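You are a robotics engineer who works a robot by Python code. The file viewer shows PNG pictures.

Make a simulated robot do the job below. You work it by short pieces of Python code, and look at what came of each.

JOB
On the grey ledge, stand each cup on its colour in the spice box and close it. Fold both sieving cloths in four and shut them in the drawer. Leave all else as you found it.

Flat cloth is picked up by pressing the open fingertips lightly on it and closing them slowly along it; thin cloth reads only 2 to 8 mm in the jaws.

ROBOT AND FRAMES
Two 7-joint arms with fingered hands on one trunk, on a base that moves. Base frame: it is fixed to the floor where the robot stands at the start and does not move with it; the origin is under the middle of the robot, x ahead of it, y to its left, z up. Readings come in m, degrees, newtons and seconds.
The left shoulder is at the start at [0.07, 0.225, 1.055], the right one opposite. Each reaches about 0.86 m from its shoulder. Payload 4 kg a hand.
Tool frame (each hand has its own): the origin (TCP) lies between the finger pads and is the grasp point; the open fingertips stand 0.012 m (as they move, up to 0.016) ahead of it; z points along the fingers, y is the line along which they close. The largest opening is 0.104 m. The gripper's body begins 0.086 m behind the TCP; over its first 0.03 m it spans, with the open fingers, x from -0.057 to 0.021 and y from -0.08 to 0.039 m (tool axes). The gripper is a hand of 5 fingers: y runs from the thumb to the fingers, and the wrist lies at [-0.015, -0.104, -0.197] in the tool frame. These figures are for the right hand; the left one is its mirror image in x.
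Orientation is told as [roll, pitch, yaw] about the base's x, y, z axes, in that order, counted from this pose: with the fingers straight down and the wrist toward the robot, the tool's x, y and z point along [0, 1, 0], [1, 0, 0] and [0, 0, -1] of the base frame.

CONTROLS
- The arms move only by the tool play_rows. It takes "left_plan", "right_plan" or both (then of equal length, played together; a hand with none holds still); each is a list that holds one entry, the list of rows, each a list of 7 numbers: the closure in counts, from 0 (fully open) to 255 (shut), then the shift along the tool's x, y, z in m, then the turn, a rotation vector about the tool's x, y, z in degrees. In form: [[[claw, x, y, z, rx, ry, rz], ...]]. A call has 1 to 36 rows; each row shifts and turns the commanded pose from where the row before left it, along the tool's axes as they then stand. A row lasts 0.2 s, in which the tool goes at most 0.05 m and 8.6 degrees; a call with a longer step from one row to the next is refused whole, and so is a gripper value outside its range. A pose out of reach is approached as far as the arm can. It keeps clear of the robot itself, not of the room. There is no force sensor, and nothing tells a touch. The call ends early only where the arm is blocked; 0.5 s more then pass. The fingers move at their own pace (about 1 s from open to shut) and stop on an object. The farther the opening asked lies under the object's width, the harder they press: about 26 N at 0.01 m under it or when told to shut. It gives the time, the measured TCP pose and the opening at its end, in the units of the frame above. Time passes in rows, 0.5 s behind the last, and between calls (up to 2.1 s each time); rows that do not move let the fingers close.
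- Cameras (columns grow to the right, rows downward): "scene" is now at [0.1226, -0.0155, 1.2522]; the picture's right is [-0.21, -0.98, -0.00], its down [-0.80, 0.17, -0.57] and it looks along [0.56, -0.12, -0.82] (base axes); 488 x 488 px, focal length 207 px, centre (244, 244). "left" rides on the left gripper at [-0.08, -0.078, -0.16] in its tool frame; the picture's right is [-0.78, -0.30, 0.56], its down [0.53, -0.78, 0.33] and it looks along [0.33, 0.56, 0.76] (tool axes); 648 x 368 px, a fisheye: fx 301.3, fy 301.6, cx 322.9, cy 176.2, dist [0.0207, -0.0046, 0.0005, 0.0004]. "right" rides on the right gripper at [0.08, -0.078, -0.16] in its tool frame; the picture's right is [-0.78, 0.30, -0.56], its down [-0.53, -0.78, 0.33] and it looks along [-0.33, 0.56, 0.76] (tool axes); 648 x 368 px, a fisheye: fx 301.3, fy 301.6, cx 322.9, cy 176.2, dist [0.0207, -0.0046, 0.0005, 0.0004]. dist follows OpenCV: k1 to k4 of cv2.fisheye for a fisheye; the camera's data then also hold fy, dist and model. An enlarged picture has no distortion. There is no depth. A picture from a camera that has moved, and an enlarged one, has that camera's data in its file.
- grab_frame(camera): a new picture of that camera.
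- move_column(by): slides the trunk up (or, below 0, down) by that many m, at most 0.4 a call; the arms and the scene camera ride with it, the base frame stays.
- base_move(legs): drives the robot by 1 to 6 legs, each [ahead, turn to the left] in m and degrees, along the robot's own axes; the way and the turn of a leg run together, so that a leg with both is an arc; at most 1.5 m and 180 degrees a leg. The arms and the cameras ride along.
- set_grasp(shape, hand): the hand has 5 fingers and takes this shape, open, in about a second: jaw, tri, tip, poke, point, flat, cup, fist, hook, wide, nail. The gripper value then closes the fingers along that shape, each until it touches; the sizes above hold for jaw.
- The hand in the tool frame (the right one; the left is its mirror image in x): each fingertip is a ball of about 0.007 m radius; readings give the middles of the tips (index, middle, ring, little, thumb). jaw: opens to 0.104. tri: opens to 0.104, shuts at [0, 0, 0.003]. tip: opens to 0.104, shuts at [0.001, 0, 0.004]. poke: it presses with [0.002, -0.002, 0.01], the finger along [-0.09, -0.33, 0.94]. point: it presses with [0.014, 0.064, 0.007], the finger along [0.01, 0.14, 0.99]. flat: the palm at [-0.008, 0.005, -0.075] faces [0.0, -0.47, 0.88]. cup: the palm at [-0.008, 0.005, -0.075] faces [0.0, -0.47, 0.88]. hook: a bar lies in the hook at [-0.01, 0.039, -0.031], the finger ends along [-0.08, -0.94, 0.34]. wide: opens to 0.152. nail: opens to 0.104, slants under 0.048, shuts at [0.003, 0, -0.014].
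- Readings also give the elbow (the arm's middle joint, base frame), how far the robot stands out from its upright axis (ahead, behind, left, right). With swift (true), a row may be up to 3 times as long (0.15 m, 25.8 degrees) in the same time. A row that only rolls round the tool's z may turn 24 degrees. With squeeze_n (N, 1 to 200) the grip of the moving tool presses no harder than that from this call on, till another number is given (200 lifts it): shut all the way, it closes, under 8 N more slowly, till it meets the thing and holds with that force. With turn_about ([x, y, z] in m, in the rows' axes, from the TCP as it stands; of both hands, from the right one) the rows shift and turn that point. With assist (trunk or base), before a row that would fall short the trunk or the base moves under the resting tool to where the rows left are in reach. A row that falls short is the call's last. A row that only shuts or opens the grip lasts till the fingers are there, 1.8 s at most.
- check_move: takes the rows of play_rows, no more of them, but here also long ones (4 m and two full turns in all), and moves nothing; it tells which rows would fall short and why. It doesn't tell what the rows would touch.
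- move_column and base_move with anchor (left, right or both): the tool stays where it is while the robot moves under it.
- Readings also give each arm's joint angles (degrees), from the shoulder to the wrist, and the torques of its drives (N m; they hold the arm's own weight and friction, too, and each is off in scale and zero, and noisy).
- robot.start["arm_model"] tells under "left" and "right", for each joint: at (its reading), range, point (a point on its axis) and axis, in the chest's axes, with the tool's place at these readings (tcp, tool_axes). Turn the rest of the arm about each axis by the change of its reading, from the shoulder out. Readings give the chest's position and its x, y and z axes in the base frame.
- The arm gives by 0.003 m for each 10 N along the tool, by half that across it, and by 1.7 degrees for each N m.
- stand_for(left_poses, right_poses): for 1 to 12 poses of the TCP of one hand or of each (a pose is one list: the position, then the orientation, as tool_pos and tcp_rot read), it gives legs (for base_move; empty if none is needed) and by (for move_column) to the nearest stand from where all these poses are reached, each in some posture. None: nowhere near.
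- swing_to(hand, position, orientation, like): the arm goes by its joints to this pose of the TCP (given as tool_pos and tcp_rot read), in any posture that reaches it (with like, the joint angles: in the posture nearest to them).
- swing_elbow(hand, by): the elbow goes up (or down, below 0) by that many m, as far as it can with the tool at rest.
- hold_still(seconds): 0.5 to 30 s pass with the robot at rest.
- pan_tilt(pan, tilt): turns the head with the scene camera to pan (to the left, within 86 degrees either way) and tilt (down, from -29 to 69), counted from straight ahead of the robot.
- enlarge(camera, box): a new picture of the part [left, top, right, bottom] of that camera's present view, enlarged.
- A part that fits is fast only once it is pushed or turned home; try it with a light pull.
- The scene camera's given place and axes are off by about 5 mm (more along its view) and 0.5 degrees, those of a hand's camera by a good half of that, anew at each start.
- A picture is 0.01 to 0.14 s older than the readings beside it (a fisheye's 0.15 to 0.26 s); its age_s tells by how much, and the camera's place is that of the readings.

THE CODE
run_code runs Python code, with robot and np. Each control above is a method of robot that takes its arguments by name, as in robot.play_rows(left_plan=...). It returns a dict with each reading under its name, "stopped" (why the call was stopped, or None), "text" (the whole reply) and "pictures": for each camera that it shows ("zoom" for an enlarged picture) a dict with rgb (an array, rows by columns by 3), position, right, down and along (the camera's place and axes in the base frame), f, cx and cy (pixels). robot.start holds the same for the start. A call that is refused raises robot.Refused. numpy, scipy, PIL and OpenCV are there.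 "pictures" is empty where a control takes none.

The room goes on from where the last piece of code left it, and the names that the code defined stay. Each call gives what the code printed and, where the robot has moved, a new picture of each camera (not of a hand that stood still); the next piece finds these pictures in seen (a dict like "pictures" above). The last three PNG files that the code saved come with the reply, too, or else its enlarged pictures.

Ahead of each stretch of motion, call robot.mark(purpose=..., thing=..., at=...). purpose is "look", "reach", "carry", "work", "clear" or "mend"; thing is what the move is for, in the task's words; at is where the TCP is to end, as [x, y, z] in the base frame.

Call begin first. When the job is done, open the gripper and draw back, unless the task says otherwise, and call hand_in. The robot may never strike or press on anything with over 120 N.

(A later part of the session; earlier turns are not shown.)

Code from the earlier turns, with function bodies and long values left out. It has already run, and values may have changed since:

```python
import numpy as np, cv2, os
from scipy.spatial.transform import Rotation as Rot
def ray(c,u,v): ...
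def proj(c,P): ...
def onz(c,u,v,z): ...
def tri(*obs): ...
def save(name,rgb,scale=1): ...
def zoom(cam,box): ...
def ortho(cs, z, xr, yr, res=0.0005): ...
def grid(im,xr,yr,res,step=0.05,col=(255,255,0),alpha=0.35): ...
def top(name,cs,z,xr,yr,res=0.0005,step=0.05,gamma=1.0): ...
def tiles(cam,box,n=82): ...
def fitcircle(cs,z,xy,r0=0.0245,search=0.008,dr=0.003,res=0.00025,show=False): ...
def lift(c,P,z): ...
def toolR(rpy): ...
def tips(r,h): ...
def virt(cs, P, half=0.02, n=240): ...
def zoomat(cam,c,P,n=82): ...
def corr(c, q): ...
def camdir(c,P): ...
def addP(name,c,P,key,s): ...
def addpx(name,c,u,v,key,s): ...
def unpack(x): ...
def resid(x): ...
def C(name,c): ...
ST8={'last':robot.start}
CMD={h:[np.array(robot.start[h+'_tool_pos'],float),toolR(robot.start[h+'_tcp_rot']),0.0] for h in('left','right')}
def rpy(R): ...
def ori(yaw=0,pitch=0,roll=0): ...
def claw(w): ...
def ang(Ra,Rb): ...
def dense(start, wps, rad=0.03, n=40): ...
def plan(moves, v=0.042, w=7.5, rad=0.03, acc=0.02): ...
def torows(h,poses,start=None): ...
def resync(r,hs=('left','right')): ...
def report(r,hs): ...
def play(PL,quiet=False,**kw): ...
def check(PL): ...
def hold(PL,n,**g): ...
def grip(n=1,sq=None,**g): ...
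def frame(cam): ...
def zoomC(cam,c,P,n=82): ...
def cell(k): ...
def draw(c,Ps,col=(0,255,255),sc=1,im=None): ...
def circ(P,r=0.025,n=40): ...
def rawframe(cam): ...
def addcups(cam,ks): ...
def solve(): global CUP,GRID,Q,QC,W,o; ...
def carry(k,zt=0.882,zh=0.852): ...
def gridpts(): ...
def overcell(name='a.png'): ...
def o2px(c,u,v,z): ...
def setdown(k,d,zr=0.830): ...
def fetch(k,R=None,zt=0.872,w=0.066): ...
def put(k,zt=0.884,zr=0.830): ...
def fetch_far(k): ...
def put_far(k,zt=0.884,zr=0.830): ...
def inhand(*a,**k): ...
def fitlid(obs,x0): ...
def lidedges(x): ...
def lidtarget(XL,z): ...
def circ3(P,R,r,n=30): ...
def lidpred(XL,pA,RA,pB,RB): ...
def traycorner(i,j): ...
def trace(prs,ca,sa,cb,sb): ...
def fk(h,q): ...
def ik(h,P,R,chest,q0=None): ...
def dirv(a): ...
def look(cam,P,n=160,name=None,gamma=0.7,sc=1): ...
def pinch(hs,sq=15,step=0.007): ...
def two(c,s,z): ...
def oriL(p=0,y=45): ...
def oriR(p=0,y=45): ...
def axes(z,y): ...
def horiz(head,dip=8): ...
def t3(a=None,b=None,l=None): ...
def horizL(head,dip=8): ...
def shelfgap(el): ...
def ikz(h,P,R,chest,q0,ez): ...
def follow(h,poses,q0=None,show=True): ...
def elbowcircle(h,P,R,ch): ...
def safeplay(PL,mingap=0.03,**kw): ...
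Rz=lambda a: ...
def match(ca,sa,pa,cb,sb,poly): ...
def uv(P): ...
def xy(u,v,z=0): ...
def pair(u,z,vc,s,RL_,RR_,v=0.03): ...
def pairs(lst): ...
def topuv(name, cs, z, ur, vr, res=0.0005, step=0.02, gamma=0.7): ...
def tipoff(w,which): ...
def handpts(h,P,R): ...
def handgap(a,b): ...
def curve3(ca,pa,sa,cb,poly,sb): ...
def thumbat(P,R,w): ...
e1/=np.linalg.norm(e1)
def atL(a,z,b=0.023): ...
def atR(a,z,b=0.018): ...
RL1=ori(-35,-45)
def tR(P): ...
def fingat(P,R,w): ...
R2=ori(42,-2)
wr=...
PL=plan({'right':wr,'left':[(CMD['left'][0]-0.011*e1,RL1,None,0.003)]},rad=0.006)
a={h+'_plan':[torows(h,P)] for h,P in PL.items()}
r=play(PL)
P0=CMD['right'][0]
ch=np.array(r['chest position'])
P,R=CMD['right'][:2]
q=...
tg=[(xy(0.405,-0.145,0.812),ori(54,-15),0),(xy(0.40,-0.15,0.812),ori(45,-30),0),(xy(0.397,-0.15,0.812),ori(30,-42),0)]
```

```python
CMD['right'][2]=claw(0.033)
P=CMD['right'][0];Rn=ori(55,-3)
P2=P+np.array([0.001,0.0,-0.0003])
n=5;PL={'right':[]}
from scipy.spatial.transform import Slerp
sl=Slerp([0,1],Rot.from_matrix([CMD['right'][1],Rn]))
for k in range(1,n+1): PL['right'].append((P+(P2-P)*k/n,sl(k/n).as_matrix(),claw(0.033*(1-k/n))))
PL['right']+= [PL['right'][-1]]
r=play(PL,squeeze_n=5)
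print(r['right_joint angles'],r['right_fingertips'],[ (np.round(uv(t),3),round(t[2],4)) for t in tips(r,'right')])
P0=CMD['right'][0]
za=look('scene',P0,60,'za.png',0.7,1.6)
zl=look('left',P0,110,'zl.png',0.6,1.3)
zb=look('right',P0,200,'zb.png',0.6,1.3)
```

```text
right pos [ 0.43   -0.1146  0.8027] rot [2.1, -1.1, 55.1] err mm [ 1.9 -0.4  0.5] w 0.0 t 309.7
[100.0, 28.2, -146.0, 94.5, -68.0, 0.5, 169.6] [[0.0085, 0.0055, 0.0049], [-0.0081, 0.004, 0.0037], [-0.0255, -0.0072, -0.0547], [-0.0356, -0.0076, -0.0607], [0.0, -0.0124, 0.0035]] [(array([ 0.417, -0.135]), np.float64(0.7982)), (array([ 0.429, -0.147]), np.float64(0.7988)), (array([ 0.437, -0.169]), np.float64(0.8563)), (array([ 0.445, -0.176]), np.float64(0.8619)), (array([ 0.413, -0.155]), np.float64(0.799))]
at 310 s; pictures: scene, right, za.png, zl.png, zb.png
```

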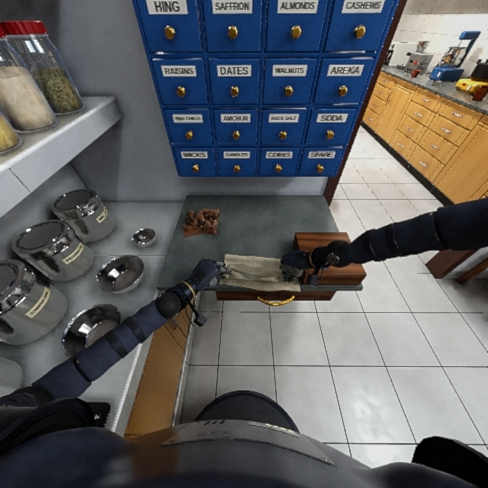

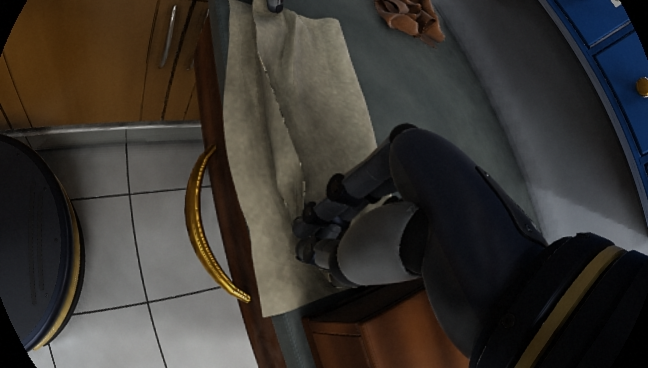

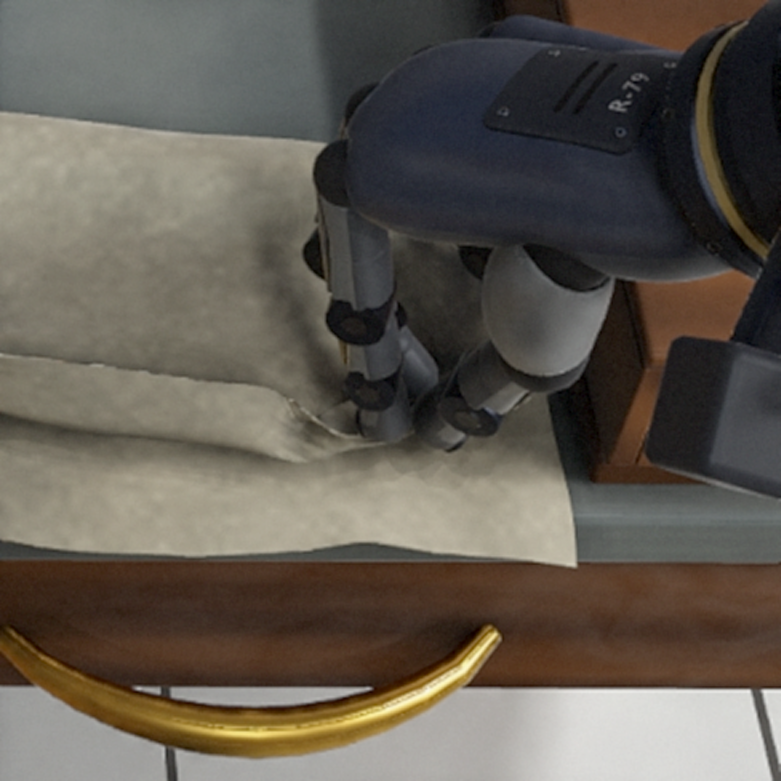

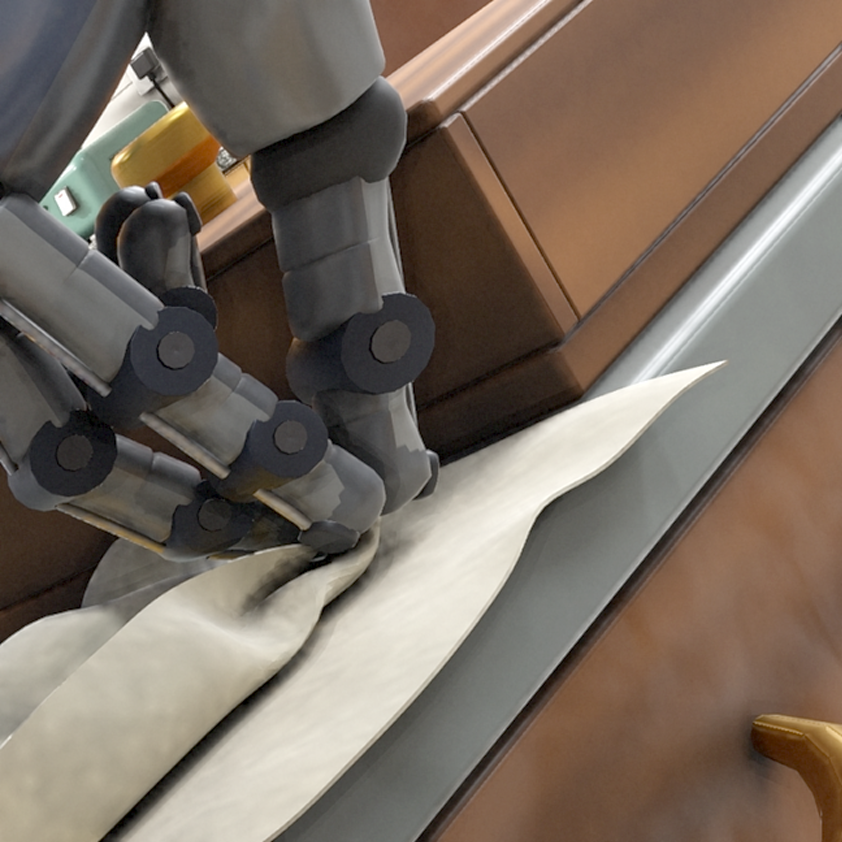

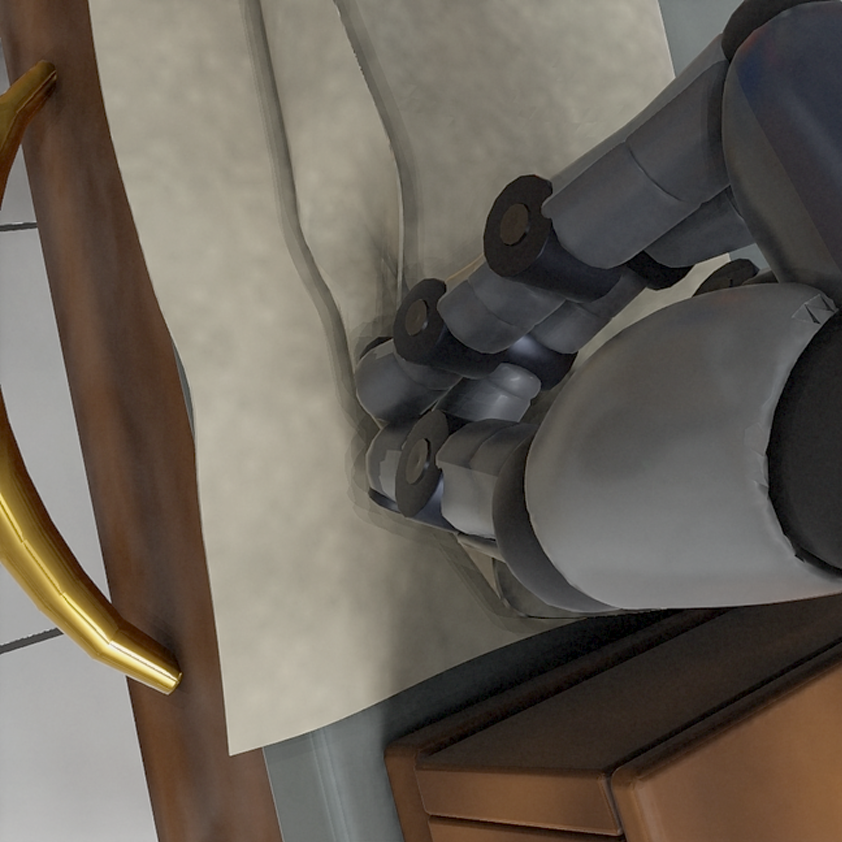

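```python
wr=[(xy(0.412,-0.148,0.815),ori(54,-14),255,0.01),(xy(0.398,-0.152,0.818),ori(46,-30),255,0.01)]
PL=plan({'right':wr},rad=0.006,w=5);print(len(PL['right']))
r=play(PL)
print(r['right_joint angles'],r['right_elbow'],r['right_fingertips'],[ (np.round(uv(t),3),round(t[2],4)) for t in tips(r,'right')])
P0=CMD['right'][0]
za=look('scene',xy(0.44,-0.08,0.79),100,'za.png',0.7,2)
zl=look('left',P0,130,'zl.png',0.6,1.3)
zb=look('right',P0,230,'zb.png',0.6,1.3)
```

```text
25
  right pos [ 0.4108 -0.1246  0.8192] rot [1.9, -27.7, 45.0] err mm [ 3.  -1.4  1.2] w 0.0 t 315.7
[76.4, 52.7, -122.4, 106.0, -59.5, -19.3, 136.4] [0.175, -0.478, 1.142] [[0.008, 0.0003, 0.0026], [-0.008, 0.0035, 0.006], [-0.0251, -0.0058, -0.0642], [-0.0369, -0.0055, -0.0688], [0.0011, -0.0093, 0.0044]] [(array([ 0.397, -0.147]), np.float64(0.8173)), (array([ 0.41 , -0.156]), np.float64(0.8153)), (array([ 0.393, -0.197]), np.float64(0.8726)), (array([ 0.399, -0.207]), np.float64(0.8764)), (array([ 0.395, -0.157]), np.float64(0.811))]
at 316 s; pictures: scene, right, za.png, zl.png, zb.png
```

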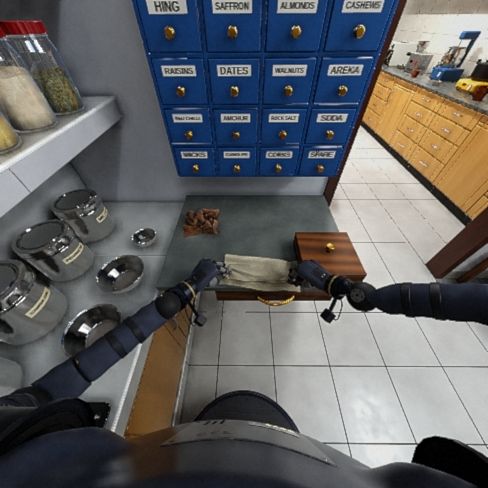

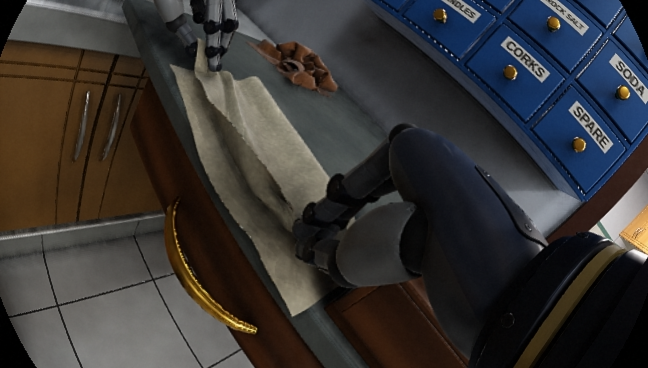

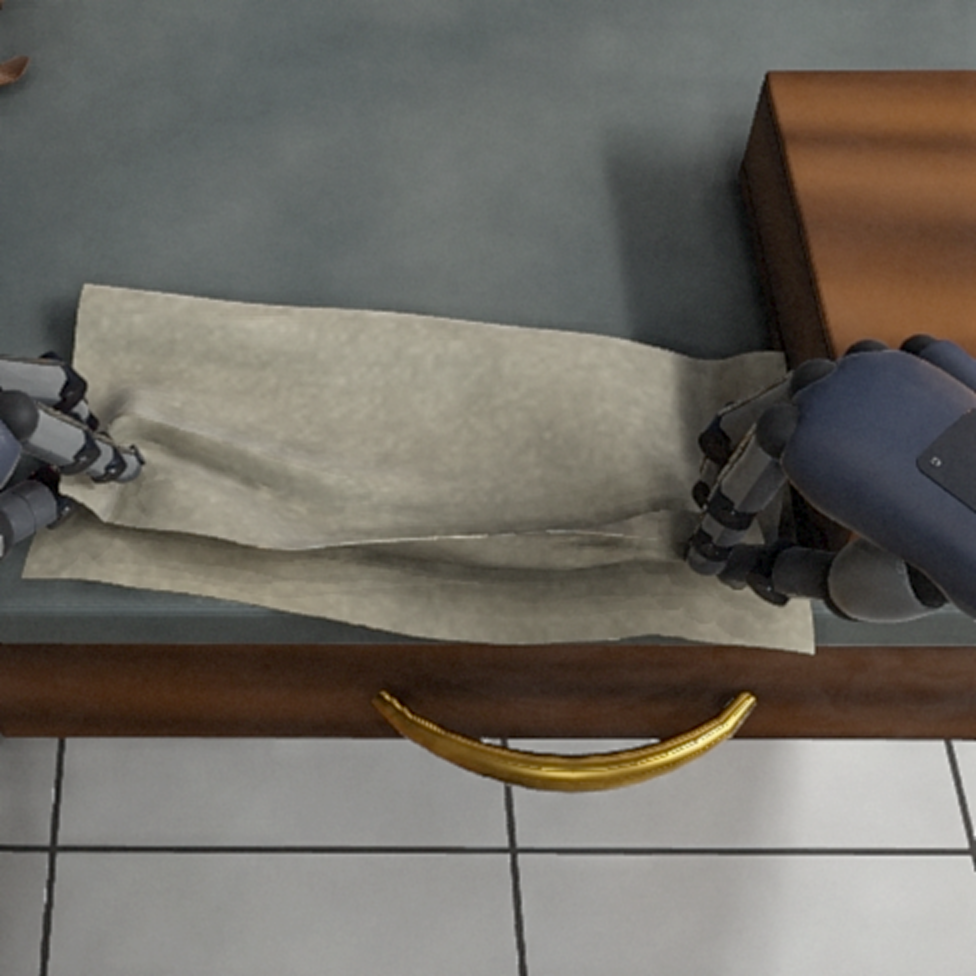

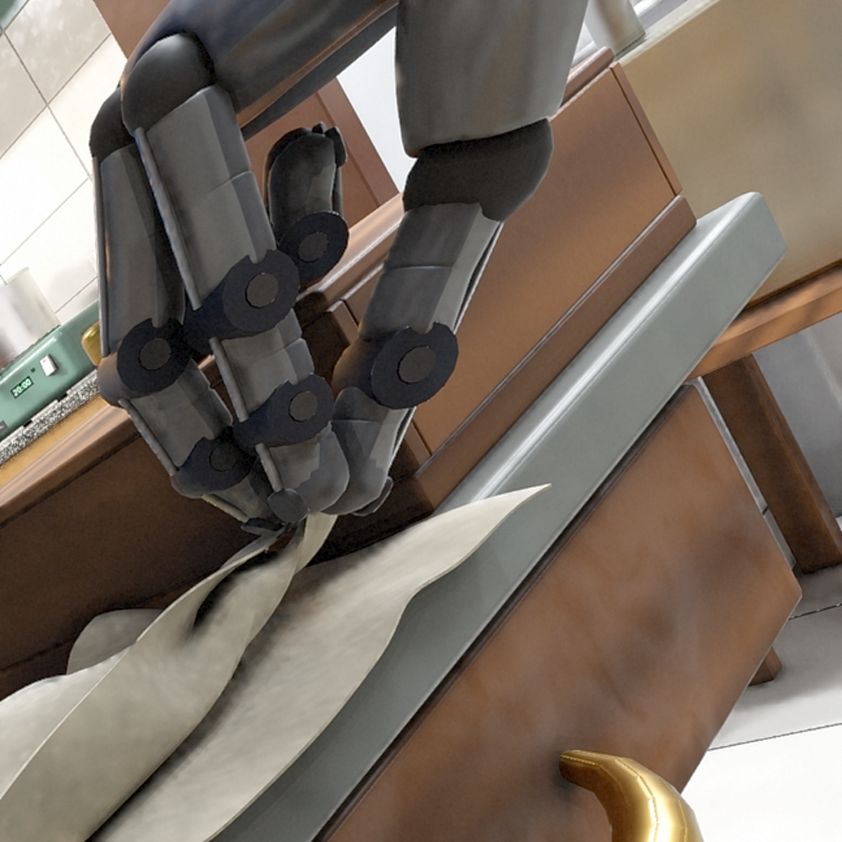

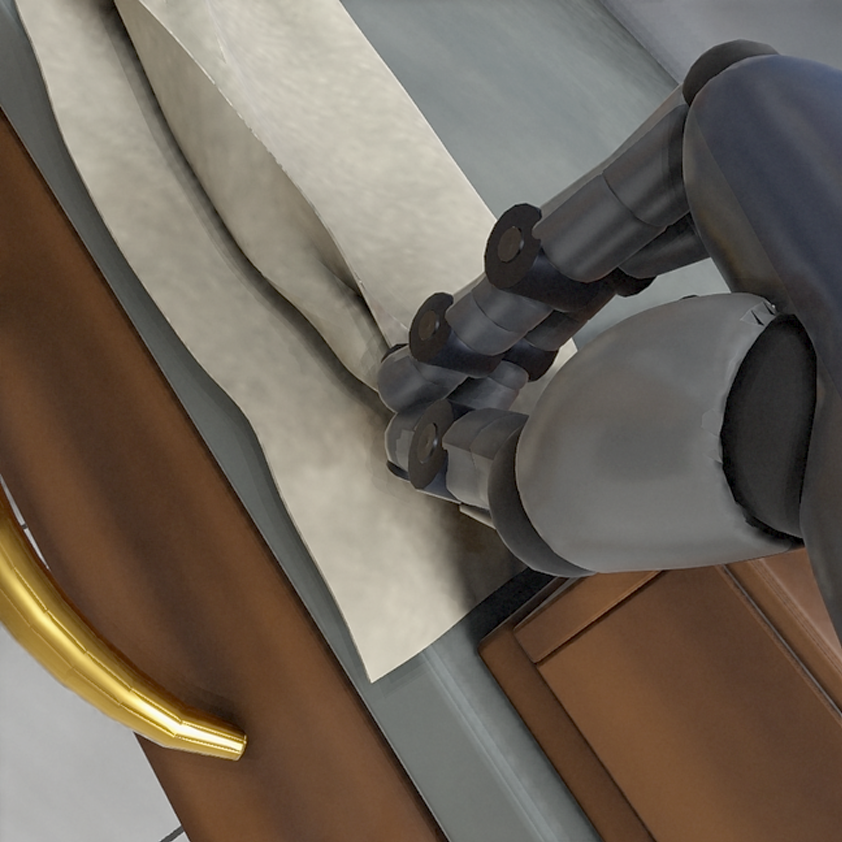

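```python
wr=[(xy(0.389,-0.156,0.812),ori(42,-33),255,None)]
Pl=atL(0.026,0.812,0.024)
wl=[(Pl,RL1,255,None)]
PL=plan({'right':wr,'left':wl},rad=0.006);print(len(PL['right']))
robot.mark(purpose='work',thing='beige sieving cloth',at=list(map(float,wr[-1][0])))
r=play(PL)
robot.mark(purpose='clear',thing='beige sieving cloth',at=list(map(float,Pl-0.04*dirv(-35)+[0,0,0.008])))
r=grip(left=claw(0.024))
r=play(plan({'left':[(Pl-0.04*dirv(-35)+[0,0,0.008],RL1,claw(0.03),0.012)]}))
print(r['left_fingertips'])
za=look('scene',xy(0.44,-0.04,0.79),120,'za.png',0.7,2)
zl=look('left',Pl,200,'zl.png',0.6,1.3)
```

```text
2
  right pos [ 0.4013 -0.129   0.8137] rot [1.7, -30.7, 40.8] err mm [ 2.1 -1.2  1.7] w 0.0 t 316.7
  left pos [0.4281 0.0968 0.8112] rot [0.1, -45.2, -35.2] err mm [ 0.   0.9 -0.8] w 0.0 t 316.7
  left pos [0.428  0.0968 0.8111] rot [0.1, -45.2, -35.2] err mm [-0.1  0.9 -0.9] w 0.0248 t 318.0
  left pos [0.395  0.1196 0.8198] rot [0.1, -45.3, -35.2] err mm [-0.3  0.8 -0.2] w 0.0294 t 319.2
[[-0.0091, 0.0221, 0.004], [0.0093, 0.0222, 0.0039], [0.0249, -0.0082, -0.0558], [0.036, -0.0079, -0.0621], [0.0005, -0.0232, 0.0026]]
at 319 s; pictures: scene, right, left, za.png, zl.png
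```

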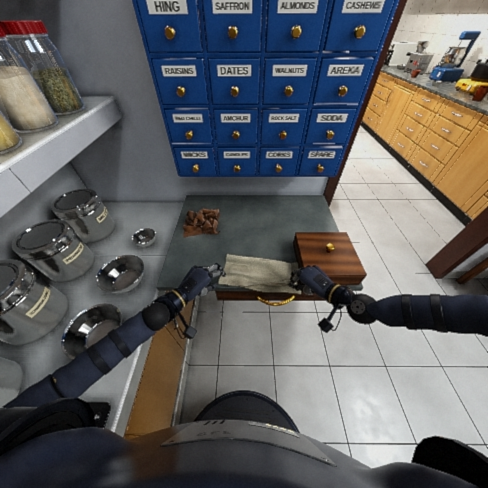

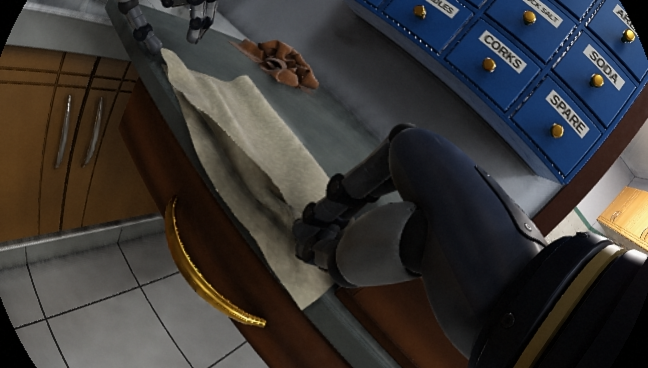

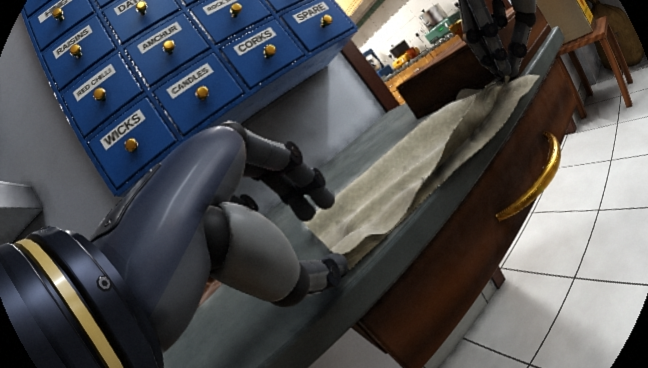

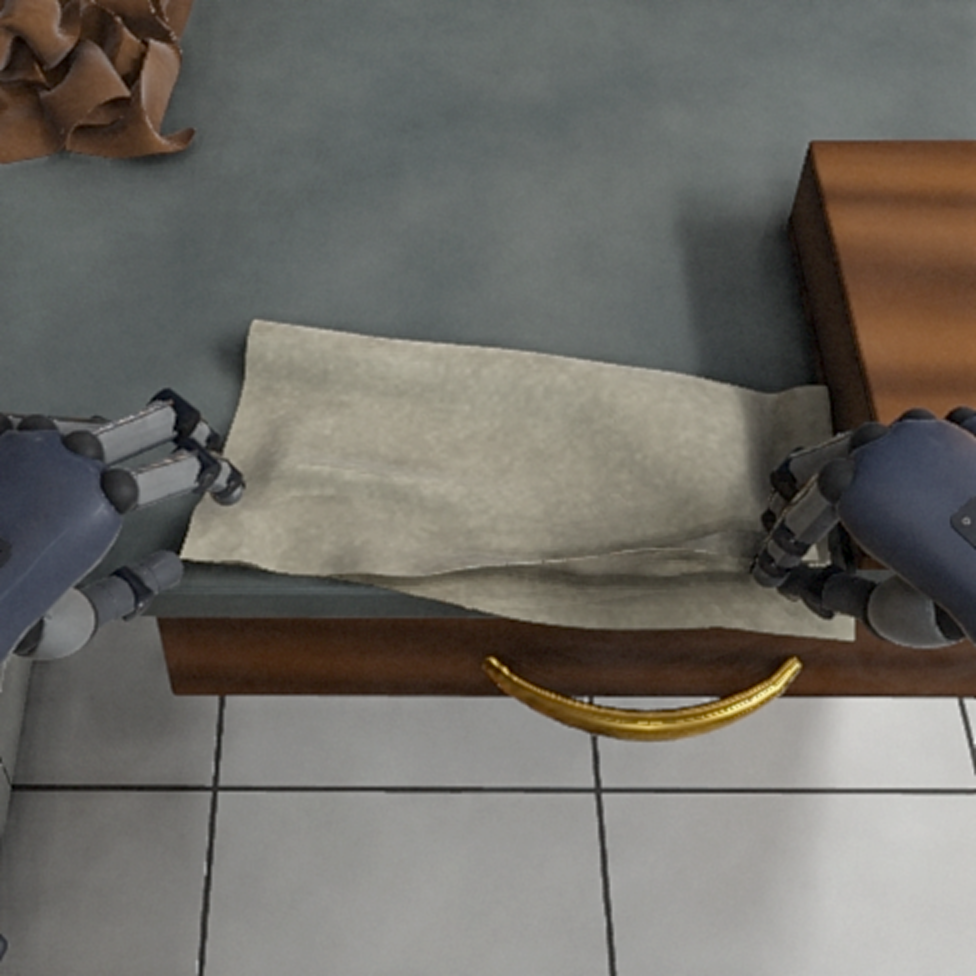

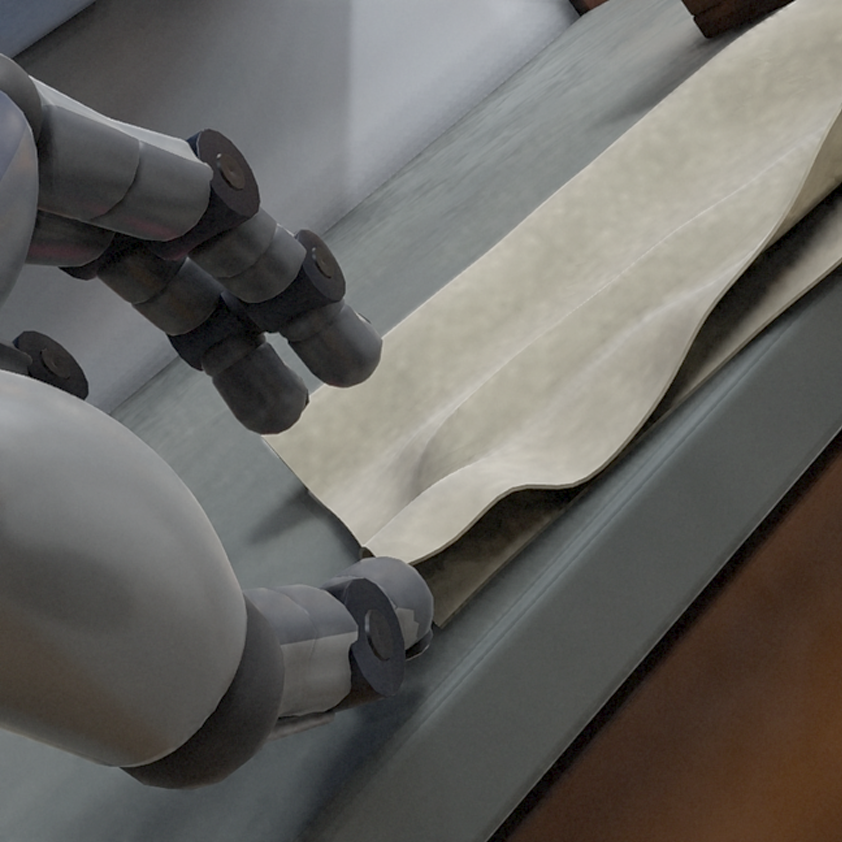

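```python
Pr=CMD['right'][0].copy()
robot.mark(purpose='clear',thing='beige sieving cloth',at=list(map(float,Pr-0.045*dirv(25))))
r=grip(right=claw(0.018))
r=play(plan({'right':[(Pr-0.045*dirv(25)+[0,0,-0.002],ori(38,-35),claw(0.024),0.014)],'left':[(CMD['left'][0]+[-0.005,0.02,0.02],ori(-42,-38),claw(0.03),0.014)]}))
print(r['right_fingertips'],r['right_joint angles'])
za=look('scene',xy(0.44,-0.04,0.79),120,'za.png',0.7,2)
zl=look('left',xy(0.44,-0.02,0.79),260,'zl.png',0.6,1.3)
zb=look('right',xy(0.44,-0.12,0.79),260,'zb.png',0.6,1.3)
```

```text
right pos [ 0.4008 -0.1294  0.8143] rot [1.6, -30.7, 40.9] err mm [ 1.6 -1.6  2.3] w 0.0182 t 320.5
  right pos [ 0.3609 -0.1475  0.8132] rot [1.8, -32.6, 36.8] err mm [ 2.5 -0.7  3.2] w 0.0231 t 322.0
  left pos [0.3903 0.1401 0.8393] rot [0.0, -38.0, -42.1] err mm [-0.   1.3 -0.7] w 0.0294 t 322.0
[[0.0097, 0.0191, 0.0041], [-0.009, 0.0189, 0.0039], [-0.0247, -0.0077, -0.0545], [-0.0363, -0.008, -0.0619], [0.0002, -0.0196, 0.0024]] [68.2, 59.7, -122.7, 115.1, -60.3, -34.7, 130.1]
at 322 s; pictures: scene, right, left, za.png, zl.png, zb.png
```

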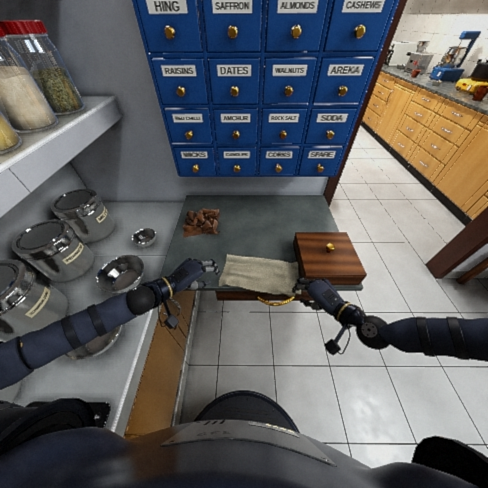

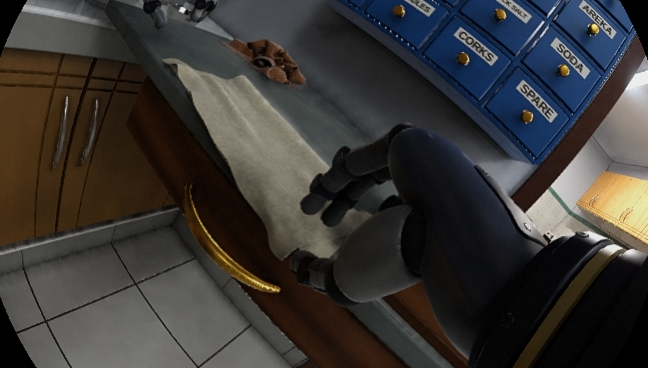

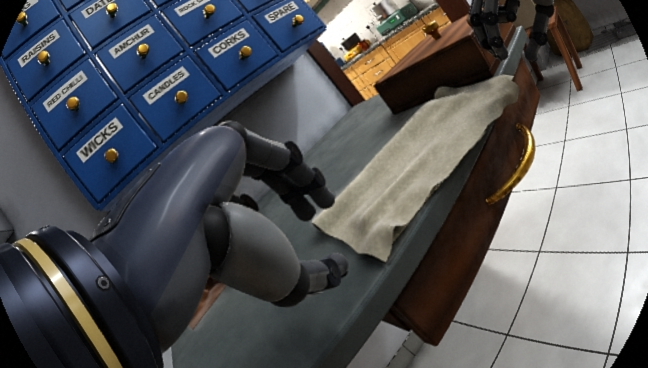

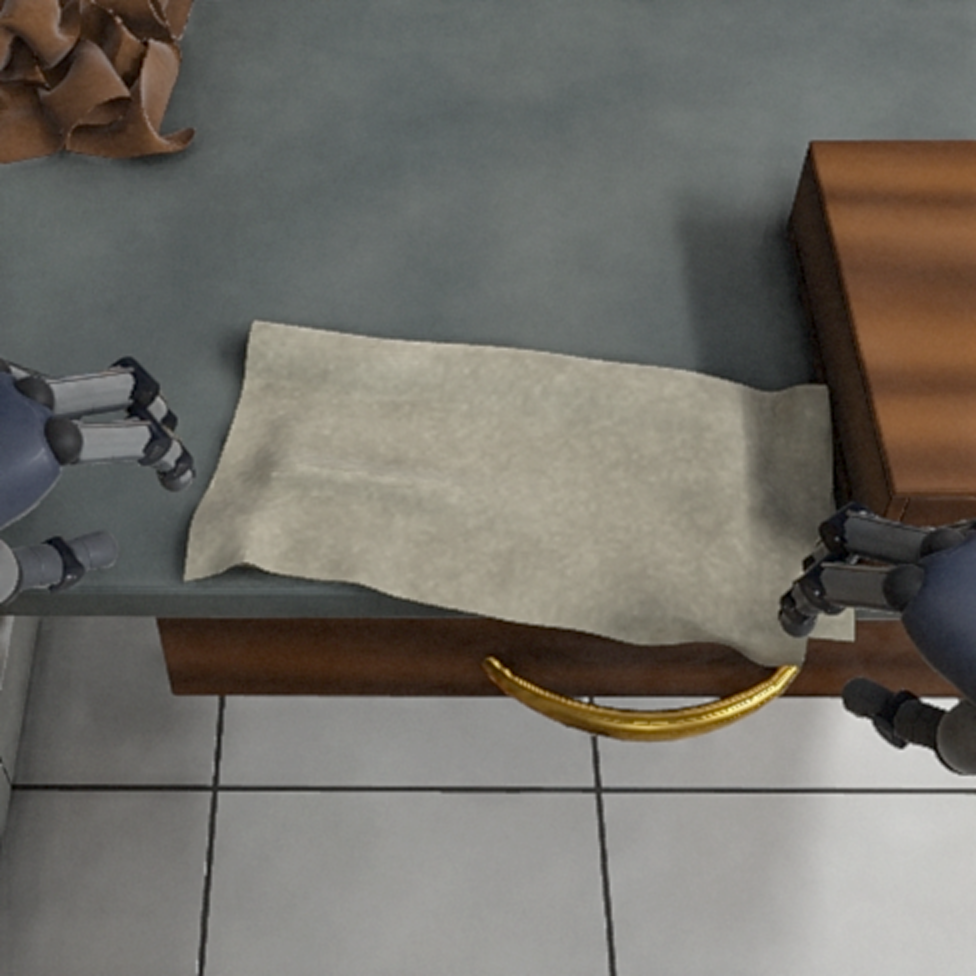

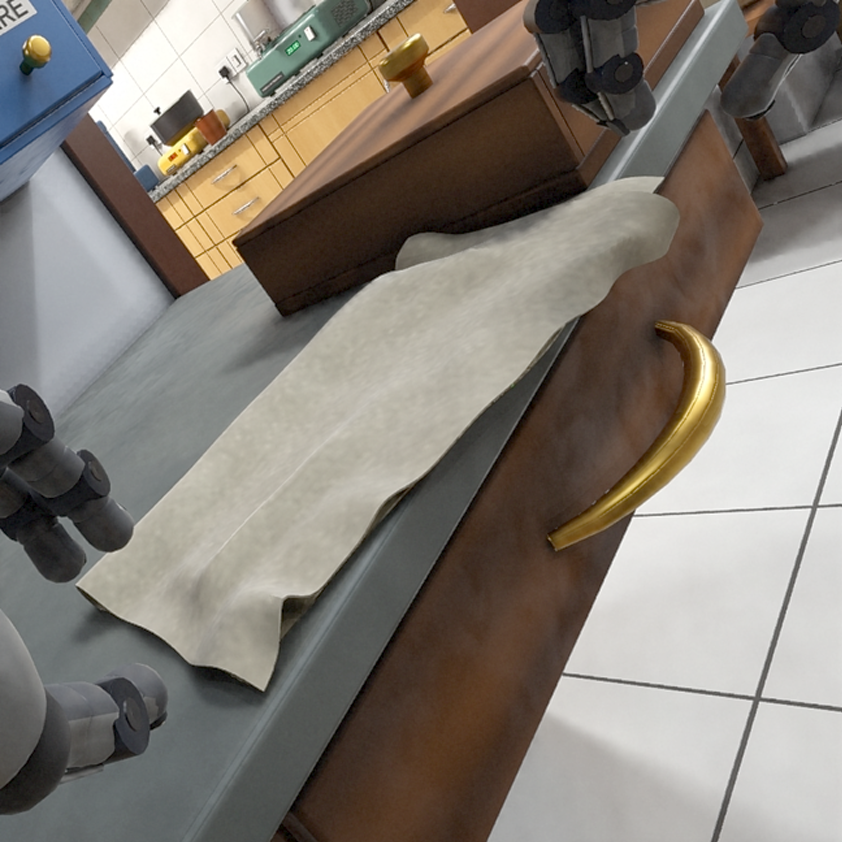

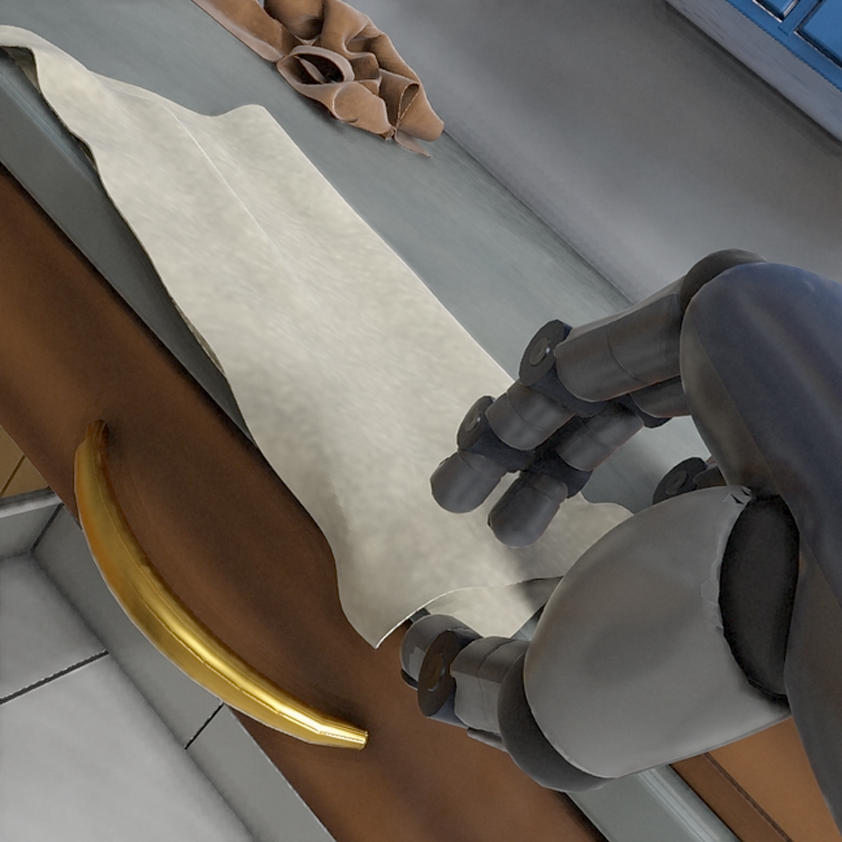

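```python
topuv('top.png',[za],0.789,(0.34,0.58),(-0.24,0.14),res=0.0004)
Pb=np.array([0.70,0.235,0.80])
z1=look('scene',Pb,48,'z1.png',0.6,2)
z2=look('right',Pb,80,'z2.png',0.6,1.5)
```

```text
at 322 s; pictures: top.png, z1.png, z2.png
```

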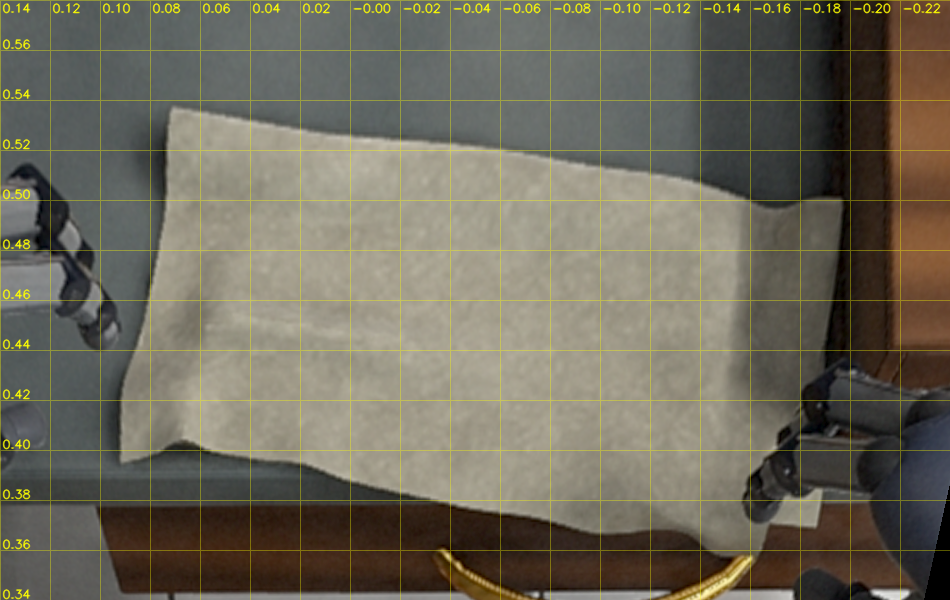

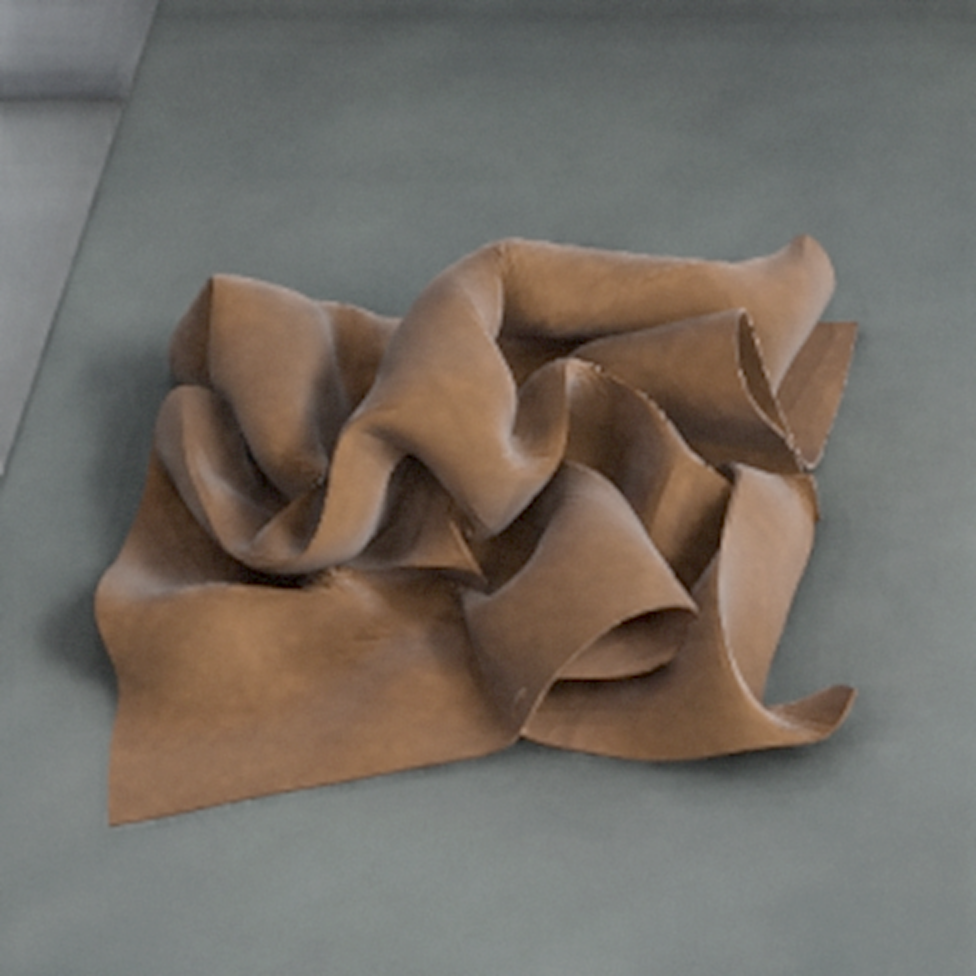

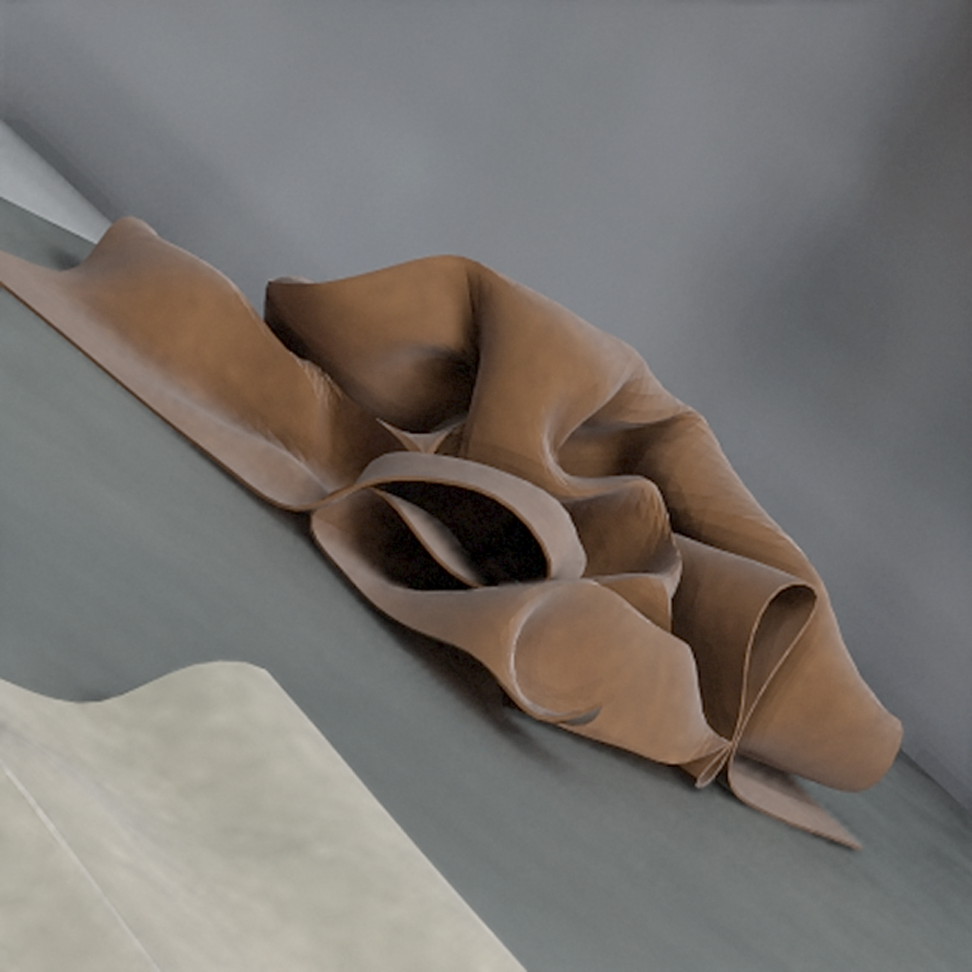

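```python
r=ST8['last'];ch=np.array(r['chest position']);print(ch,r['left_joint angles'],r['left_elbow'])
def orit(yaw,pitch,tilt): return ori(yaw,pitch)@Rot.from_euler('y',tilt,degrees=True).as_matrix()
print(orit(-92,0,20)[:,2])
for dx,dz in ((0,0),(0,-0.12),(0.08,-0.12),(0.12,-0.15)):
  for tilt in (0,15,-15):
    R=orit(-92,-1.5,tilt)
    if R[0,2]<-0.1: continue
    poses=[(CMD['left'][0],CMD['left'][1],0),(xy(0.43,0.1,0.83),orit(-67,-20,tilt/2),0),(xy(0.468,0.06,0.797),R,0),(xy(0.46,0.0,0.91),R,0),(xy(0.445,-0.13,0.81),R,0)]
    dense_=plan({'left':[(p,Rr,None,None) for p,Rr,_ in poses[1:]]})['left']
    old=ST8['last'];ST8['last']=dict(old);ST8['last']['chest position']=list(ch+[dx,0,dz])
    o=follow('left',dense_,show=False);ST8['last']=old
    Q=np.array([q for q,e in o]);E=np.array([e for q,e in o])
    k=int(np.argmin([np.linalg.norm(p-poses[2][0]) for p,_,_ in dense_]))
    print(dx,dz,tilt,'pinch',np.round(Q[k]),np.round(E[k],2),'end',np.round(Q[-1]),np.round(E[-1],2),'mingap %.3f'%min(shelfgap(e) for e in E),'min|j6| %.0f'%np.abs(Q[:,5]).min())
```

```text
[-0.0992  0.      1.202 ] [12.1, 55.5, -47.0, 111.4, 2.3, -3.6, 44.4] [0.026, 0.489, 1.01]
[ 0.3418 -0.0119 -0.9397]
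0 0 0 pinch [  94.   23. -140.   73.   -6.   35.   80.] [0.28 0.34 1.21] end [  90.   -3. -136.   58.  -10.   32.   99.] [0.3  0.19 1.19] mingap -0.028 min|j6| 1
0 0 15 pinch [  96.   29. -140.   87.    6.   14.   59.] [0.27 0.37 1.22] end [  96.   -2. -142.   74.    4.    9.   81.] [0.3  0.2  1.22] mingap -0.027 min|j6| 0
0 -0.12 0 pinch [ 74.  38. -79.  83. 108. -63. -54.] [0.23 0.41 1.01] end [ 78.  10. -84.  69. 102. -58. -41.] [0.29 0.26 1.01] mingap 0.066 min|j6| 10
0 -0.12 15 pinch [ 76.  46. -86.  97.  99. -45. -50.] [0.21 0.45 1.02] end [ 81.  15. -92.  84.  86. -44. -30.] [0.29 0.29 1.03] mingap 0.054 min|j6| 13
0.08 -0.12 0 pinch [ 65.  46. -72. 103.  98. -62. -42.] [0.27 0.45 0.98] end [ 71.  16. -79.  91.  86. -59. -24.] [0.36 0.3  0.98] mingap 0.066 min|j6| 14
0.08 -0.12 15 pinch [ 63.  53. -73. 115.  84. -49. -37.] [0.24 0.48 0.99] end [ 69.  19. -80. 102.  66. -56. -15.] [0.35 0.31 0.97] mingap 0.072 min|j6| 16
0.12 -0.15 0 pinch [ 53.  46. -53. 114.  91. -73. -34.] [0.29 0.45 0.92] end [ 63.  15. -66. 101.  76. -72. -16.] [0.38 0.29 0.91] mingap 0.090 min|j6| 11
0.12 -0.15 15 pinch [ 47.  52. -52. 125.  78. -63. -31.] [0.26 0.47 0.91] end [ 60.  17. -67. 111.  59. -71. -13.] [0.37 0.3  0.9 ] mingap 0.097 min|j6| 12
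at 322 s; pictures: none, as the robot has not moved
```

```python
def simf(h,poses,q0,ch):
    old=ST8['last'];ST8['last']=dict(old);ST8['last']['chest position']=list(ch)
    o=follow(h,poses,q0=q0,show=False);ST8['last']=old;return o
r=ST8['last'];resync(r,('right',))
for h in ('right','left'):
    q=np.array(r[h+'_joint angles']);print(h,q)
    for d in [(0,-0.05),(0,-0.1),(0,-0.15),(0.05,-0.15),(0.11,-0.15)]:
        q,el=simf(h,[(CMD[h][0],CMD[h][1],0)],q,ch+[d[0],0,d[1]])[0];print(d,np.round(q),np.round(el,2))
ch2=ch+[0.11,0,-0.15]
for h,Rr,u0,like in (('right',ori(87.5,-1.5),0.415,[53,46,-53,114,91,-73,-34]),('left',ori(-92.5,-1.5),0.512,[53,46,-53,114,91,-73,-34])):
    for P in (xy(u0,0.07,0.80),xy(u0,0.10,0.81),xy(u0-0.012,0.0,0.90),xy(u0-0.025,-0.125,0.81)):
        q,e,el=ikz(h,P,Rr,ch2,like,0.95);print(h,np.round(q),round(e,1),np.round(el,2))
```

```text
right [  68.2   59.7 -122.7  115.1  -60.3  -34.7  130.1]
(0, -0.05) [  76.   64. -124.  123.  -51.  -32.  123.] [ 0.12 -0.51  1.1 ]
(0, -0.1) [  87.   68. -127.  129.  -39.  -30.  115.] [ 0.11 -0.52  1.08]
(0, -0.15) [ 100.   70. -132.  134.  -25.  -27.  107.] [ 0.1  -0.53  1.06]
(0.05, -0.15) [  99.   77. -135.  143.  -27.  -31.  102.] [ 0.11 -0.54  1.05]
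(0.11, -0.15) [  66.   87. -110.  144.  -52.  -20.  116.] [ 0.11 -0.55  1.03]
left [ 12.1  55.5 -47.  111.4   2.3  -3.6  44.4]
(0, -0.05) [ 18.  61. -49. 119.   7.  -9.  46.] [0.04 0.51 0.99]
(0, -0.1) [ 25.  65. -51. 125.  13. -14.  47.] [0.05 0.52 0.97]
(0, -0.15) [ 35.  69. -54. 130.  23. -18.  45.] [0.05 0.53 0.95]
(0.05, -0.15) [ 20.  74. -44. 138.  10. -19.  55.] [0.07 0.54 0.96]
(0.11, -0.15) [-14.  77. -17. 144.  -0. -13.  61.] [0.08 0.54 0.97]
right [ 71.  19. -80. 109.  74. -61.  -1.] 0.0 [ 0.38 -0.32  0.95]
right [ 71.  14. -78. 106.  73. -63.   1.] 0.0 [ 0.39 -0.29  0.95]
right [ 68.  26. -58. 118.  84. -80.  -2.] 0.0 [ 0.37 -0.35  0.95]
right [ 59.  53. -63. 125.  90. -65. -23.] 0.0 [ 0.27 -0.48  0.95]
left [ 64.  43. -65.  98.  99. -71. -45.] 0.0 [0.31 0.44 0.95]
left [ 63.  46. -61.  99. 101. -74. -47.] 0.0 [0.3  0.45 0.95]
left [ 68.  29. -51.  99.  93. -86. -29.] 0.0 [0.36 0.37 0.95]
left [ 70.  16. -72.  90.  87. -66. -25.] 0.0 [0.39 0.3  0.95]
at 322 s; pictures: none, as the robot has not moved
```

```python
robot.mark(purpose='reach',thing='beige sieving cloth',at=list(map(float,xy(0.51,0.06,0.80))))
r=robot.move_column(by=-0.15,anchor='both');ST8['last']=r;print(r['stopped']);resync(r)
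print(r['text'])
```

```text
None
clock: 324.8
left_tool_pos: [0.3904, 0.1398, 0.8398]
left_tcp_rot: [0.0, -38.0, -42.1]
left_grip_width: 0.0294
left_shape: tri
left_fingertips: [[-0.0091, 0.0221, 0.004], [0.0093, 0.0222, 0.0039], [0.0249, -0.0082, -0.0558], [0.036, -0.0079, -0.0621], [0.0005, -0.0232, 0.0026]]
left_joint angles: [37.3, 70.2, -57.7, 129.1, 18.1, -16.7, 50.2]
left_joint torques: [8.13, 5.38, 7.1, 3.09, -0.34, 0.83, 0.01]
left_elbow: [0.057, 0.53, 0.96]
right_tool_pos: [0.3608, -0.1478, 0.8137]
right_tcp_rot: [1.8, -32.6, 36.9]
right_grip_width: 0.0231
right_shape: tri
right_fingertips: [[0.0097, 0.0191, 0.0041], [-0.009, 0.0189, 0.0039], [-0.0247, -0.0077, -0.0545], [-0.0363, -0.008, -0.0619], [0.0002, -0.0196, 0.0024]]
right_joint angles: [98.6, 70.4, -130.8, 134.2, -25.7, -27.3, 106.8]
right_joint torques: [8.44, -2.21, 6.35, 1.68, -0.35, -0.39, 0.03]
right_elbow: [0.096, -0.531, 1.061]
trunk travel left (down, up): [-0.548, 0.392]
robot x, y, heading: [-0.0981, 0.0033, 0.3]
stands out: [0.53, 0.27, 0.6, 0.6]
chest position: [-0.0994, -0.0001, 1.0553]
chest axes: [[1.0, -0.0008, -0.0001], [0.0008, 1.0, 0.0], [0.0001, 0.0, 1.0]]
head pan, tilt: [4.1, 48.0]
at 325 s; pictures: scene
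```

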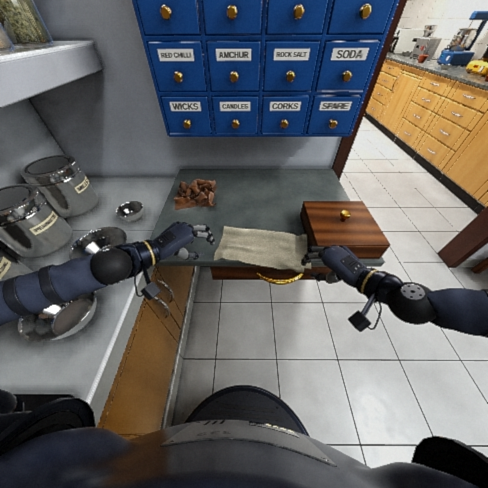

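```python
ch=np.array(r['chest position']);q=np.array(r['right_joint angles']);P,R=CMD['right'][:2]
for ez in np.arange(1.04,0.85,-0.03):
    q,e,el=ikz('right',P,R,ch,q,ez);print(round(ez,3),np.round(q),round(e,1),np.round(el,3))
za=look('scene',xy(0.45,-0.05,0.79),150,'za.png',0.7,2)
topuv('top.png',[za],0.788,(0.34,0.58),(-0.24,0.14),res=0.0004)
zl=look('left',xy(0.47,0.07,0.79),200,'zl.png',0.6,1.3)
```

```text
1.04 [  87.   73. -118.  134.  -19.  -25.   97.] 0.0 [ 0.083 -0.535  1.04 ]
1.01 [ 65.  75. -94. 134.  -7. -24.  82.] 0.0 [ 0.067 -0.538  1.01 ]
0.98 [ 43.  74. -69. 134.   5. -24.  66.] 0.0 [ 0.051 -0.537  0.98 ]
0.95 [ 26.  71. -50. 134.  17. -25.  51.] 0.0 [ 0.036 -0.531  0.95 ]
0.92 [ 15.  66. -36. 134.  27. -27.  37.] 0.0 [ 0.022 -0.522  0.92 ]
0.89 [  7.  61. -26. 134.  35. -31.  25.] 0.0 [ 0.009 -0.509  0.89 ]
0.86 [  2.  55. -19. 134.  41. -35.  15.] 0.0 [-0.002 -0.49   0.86 ]
at 325 s; pictures: za.png, top.png, zl.png
```

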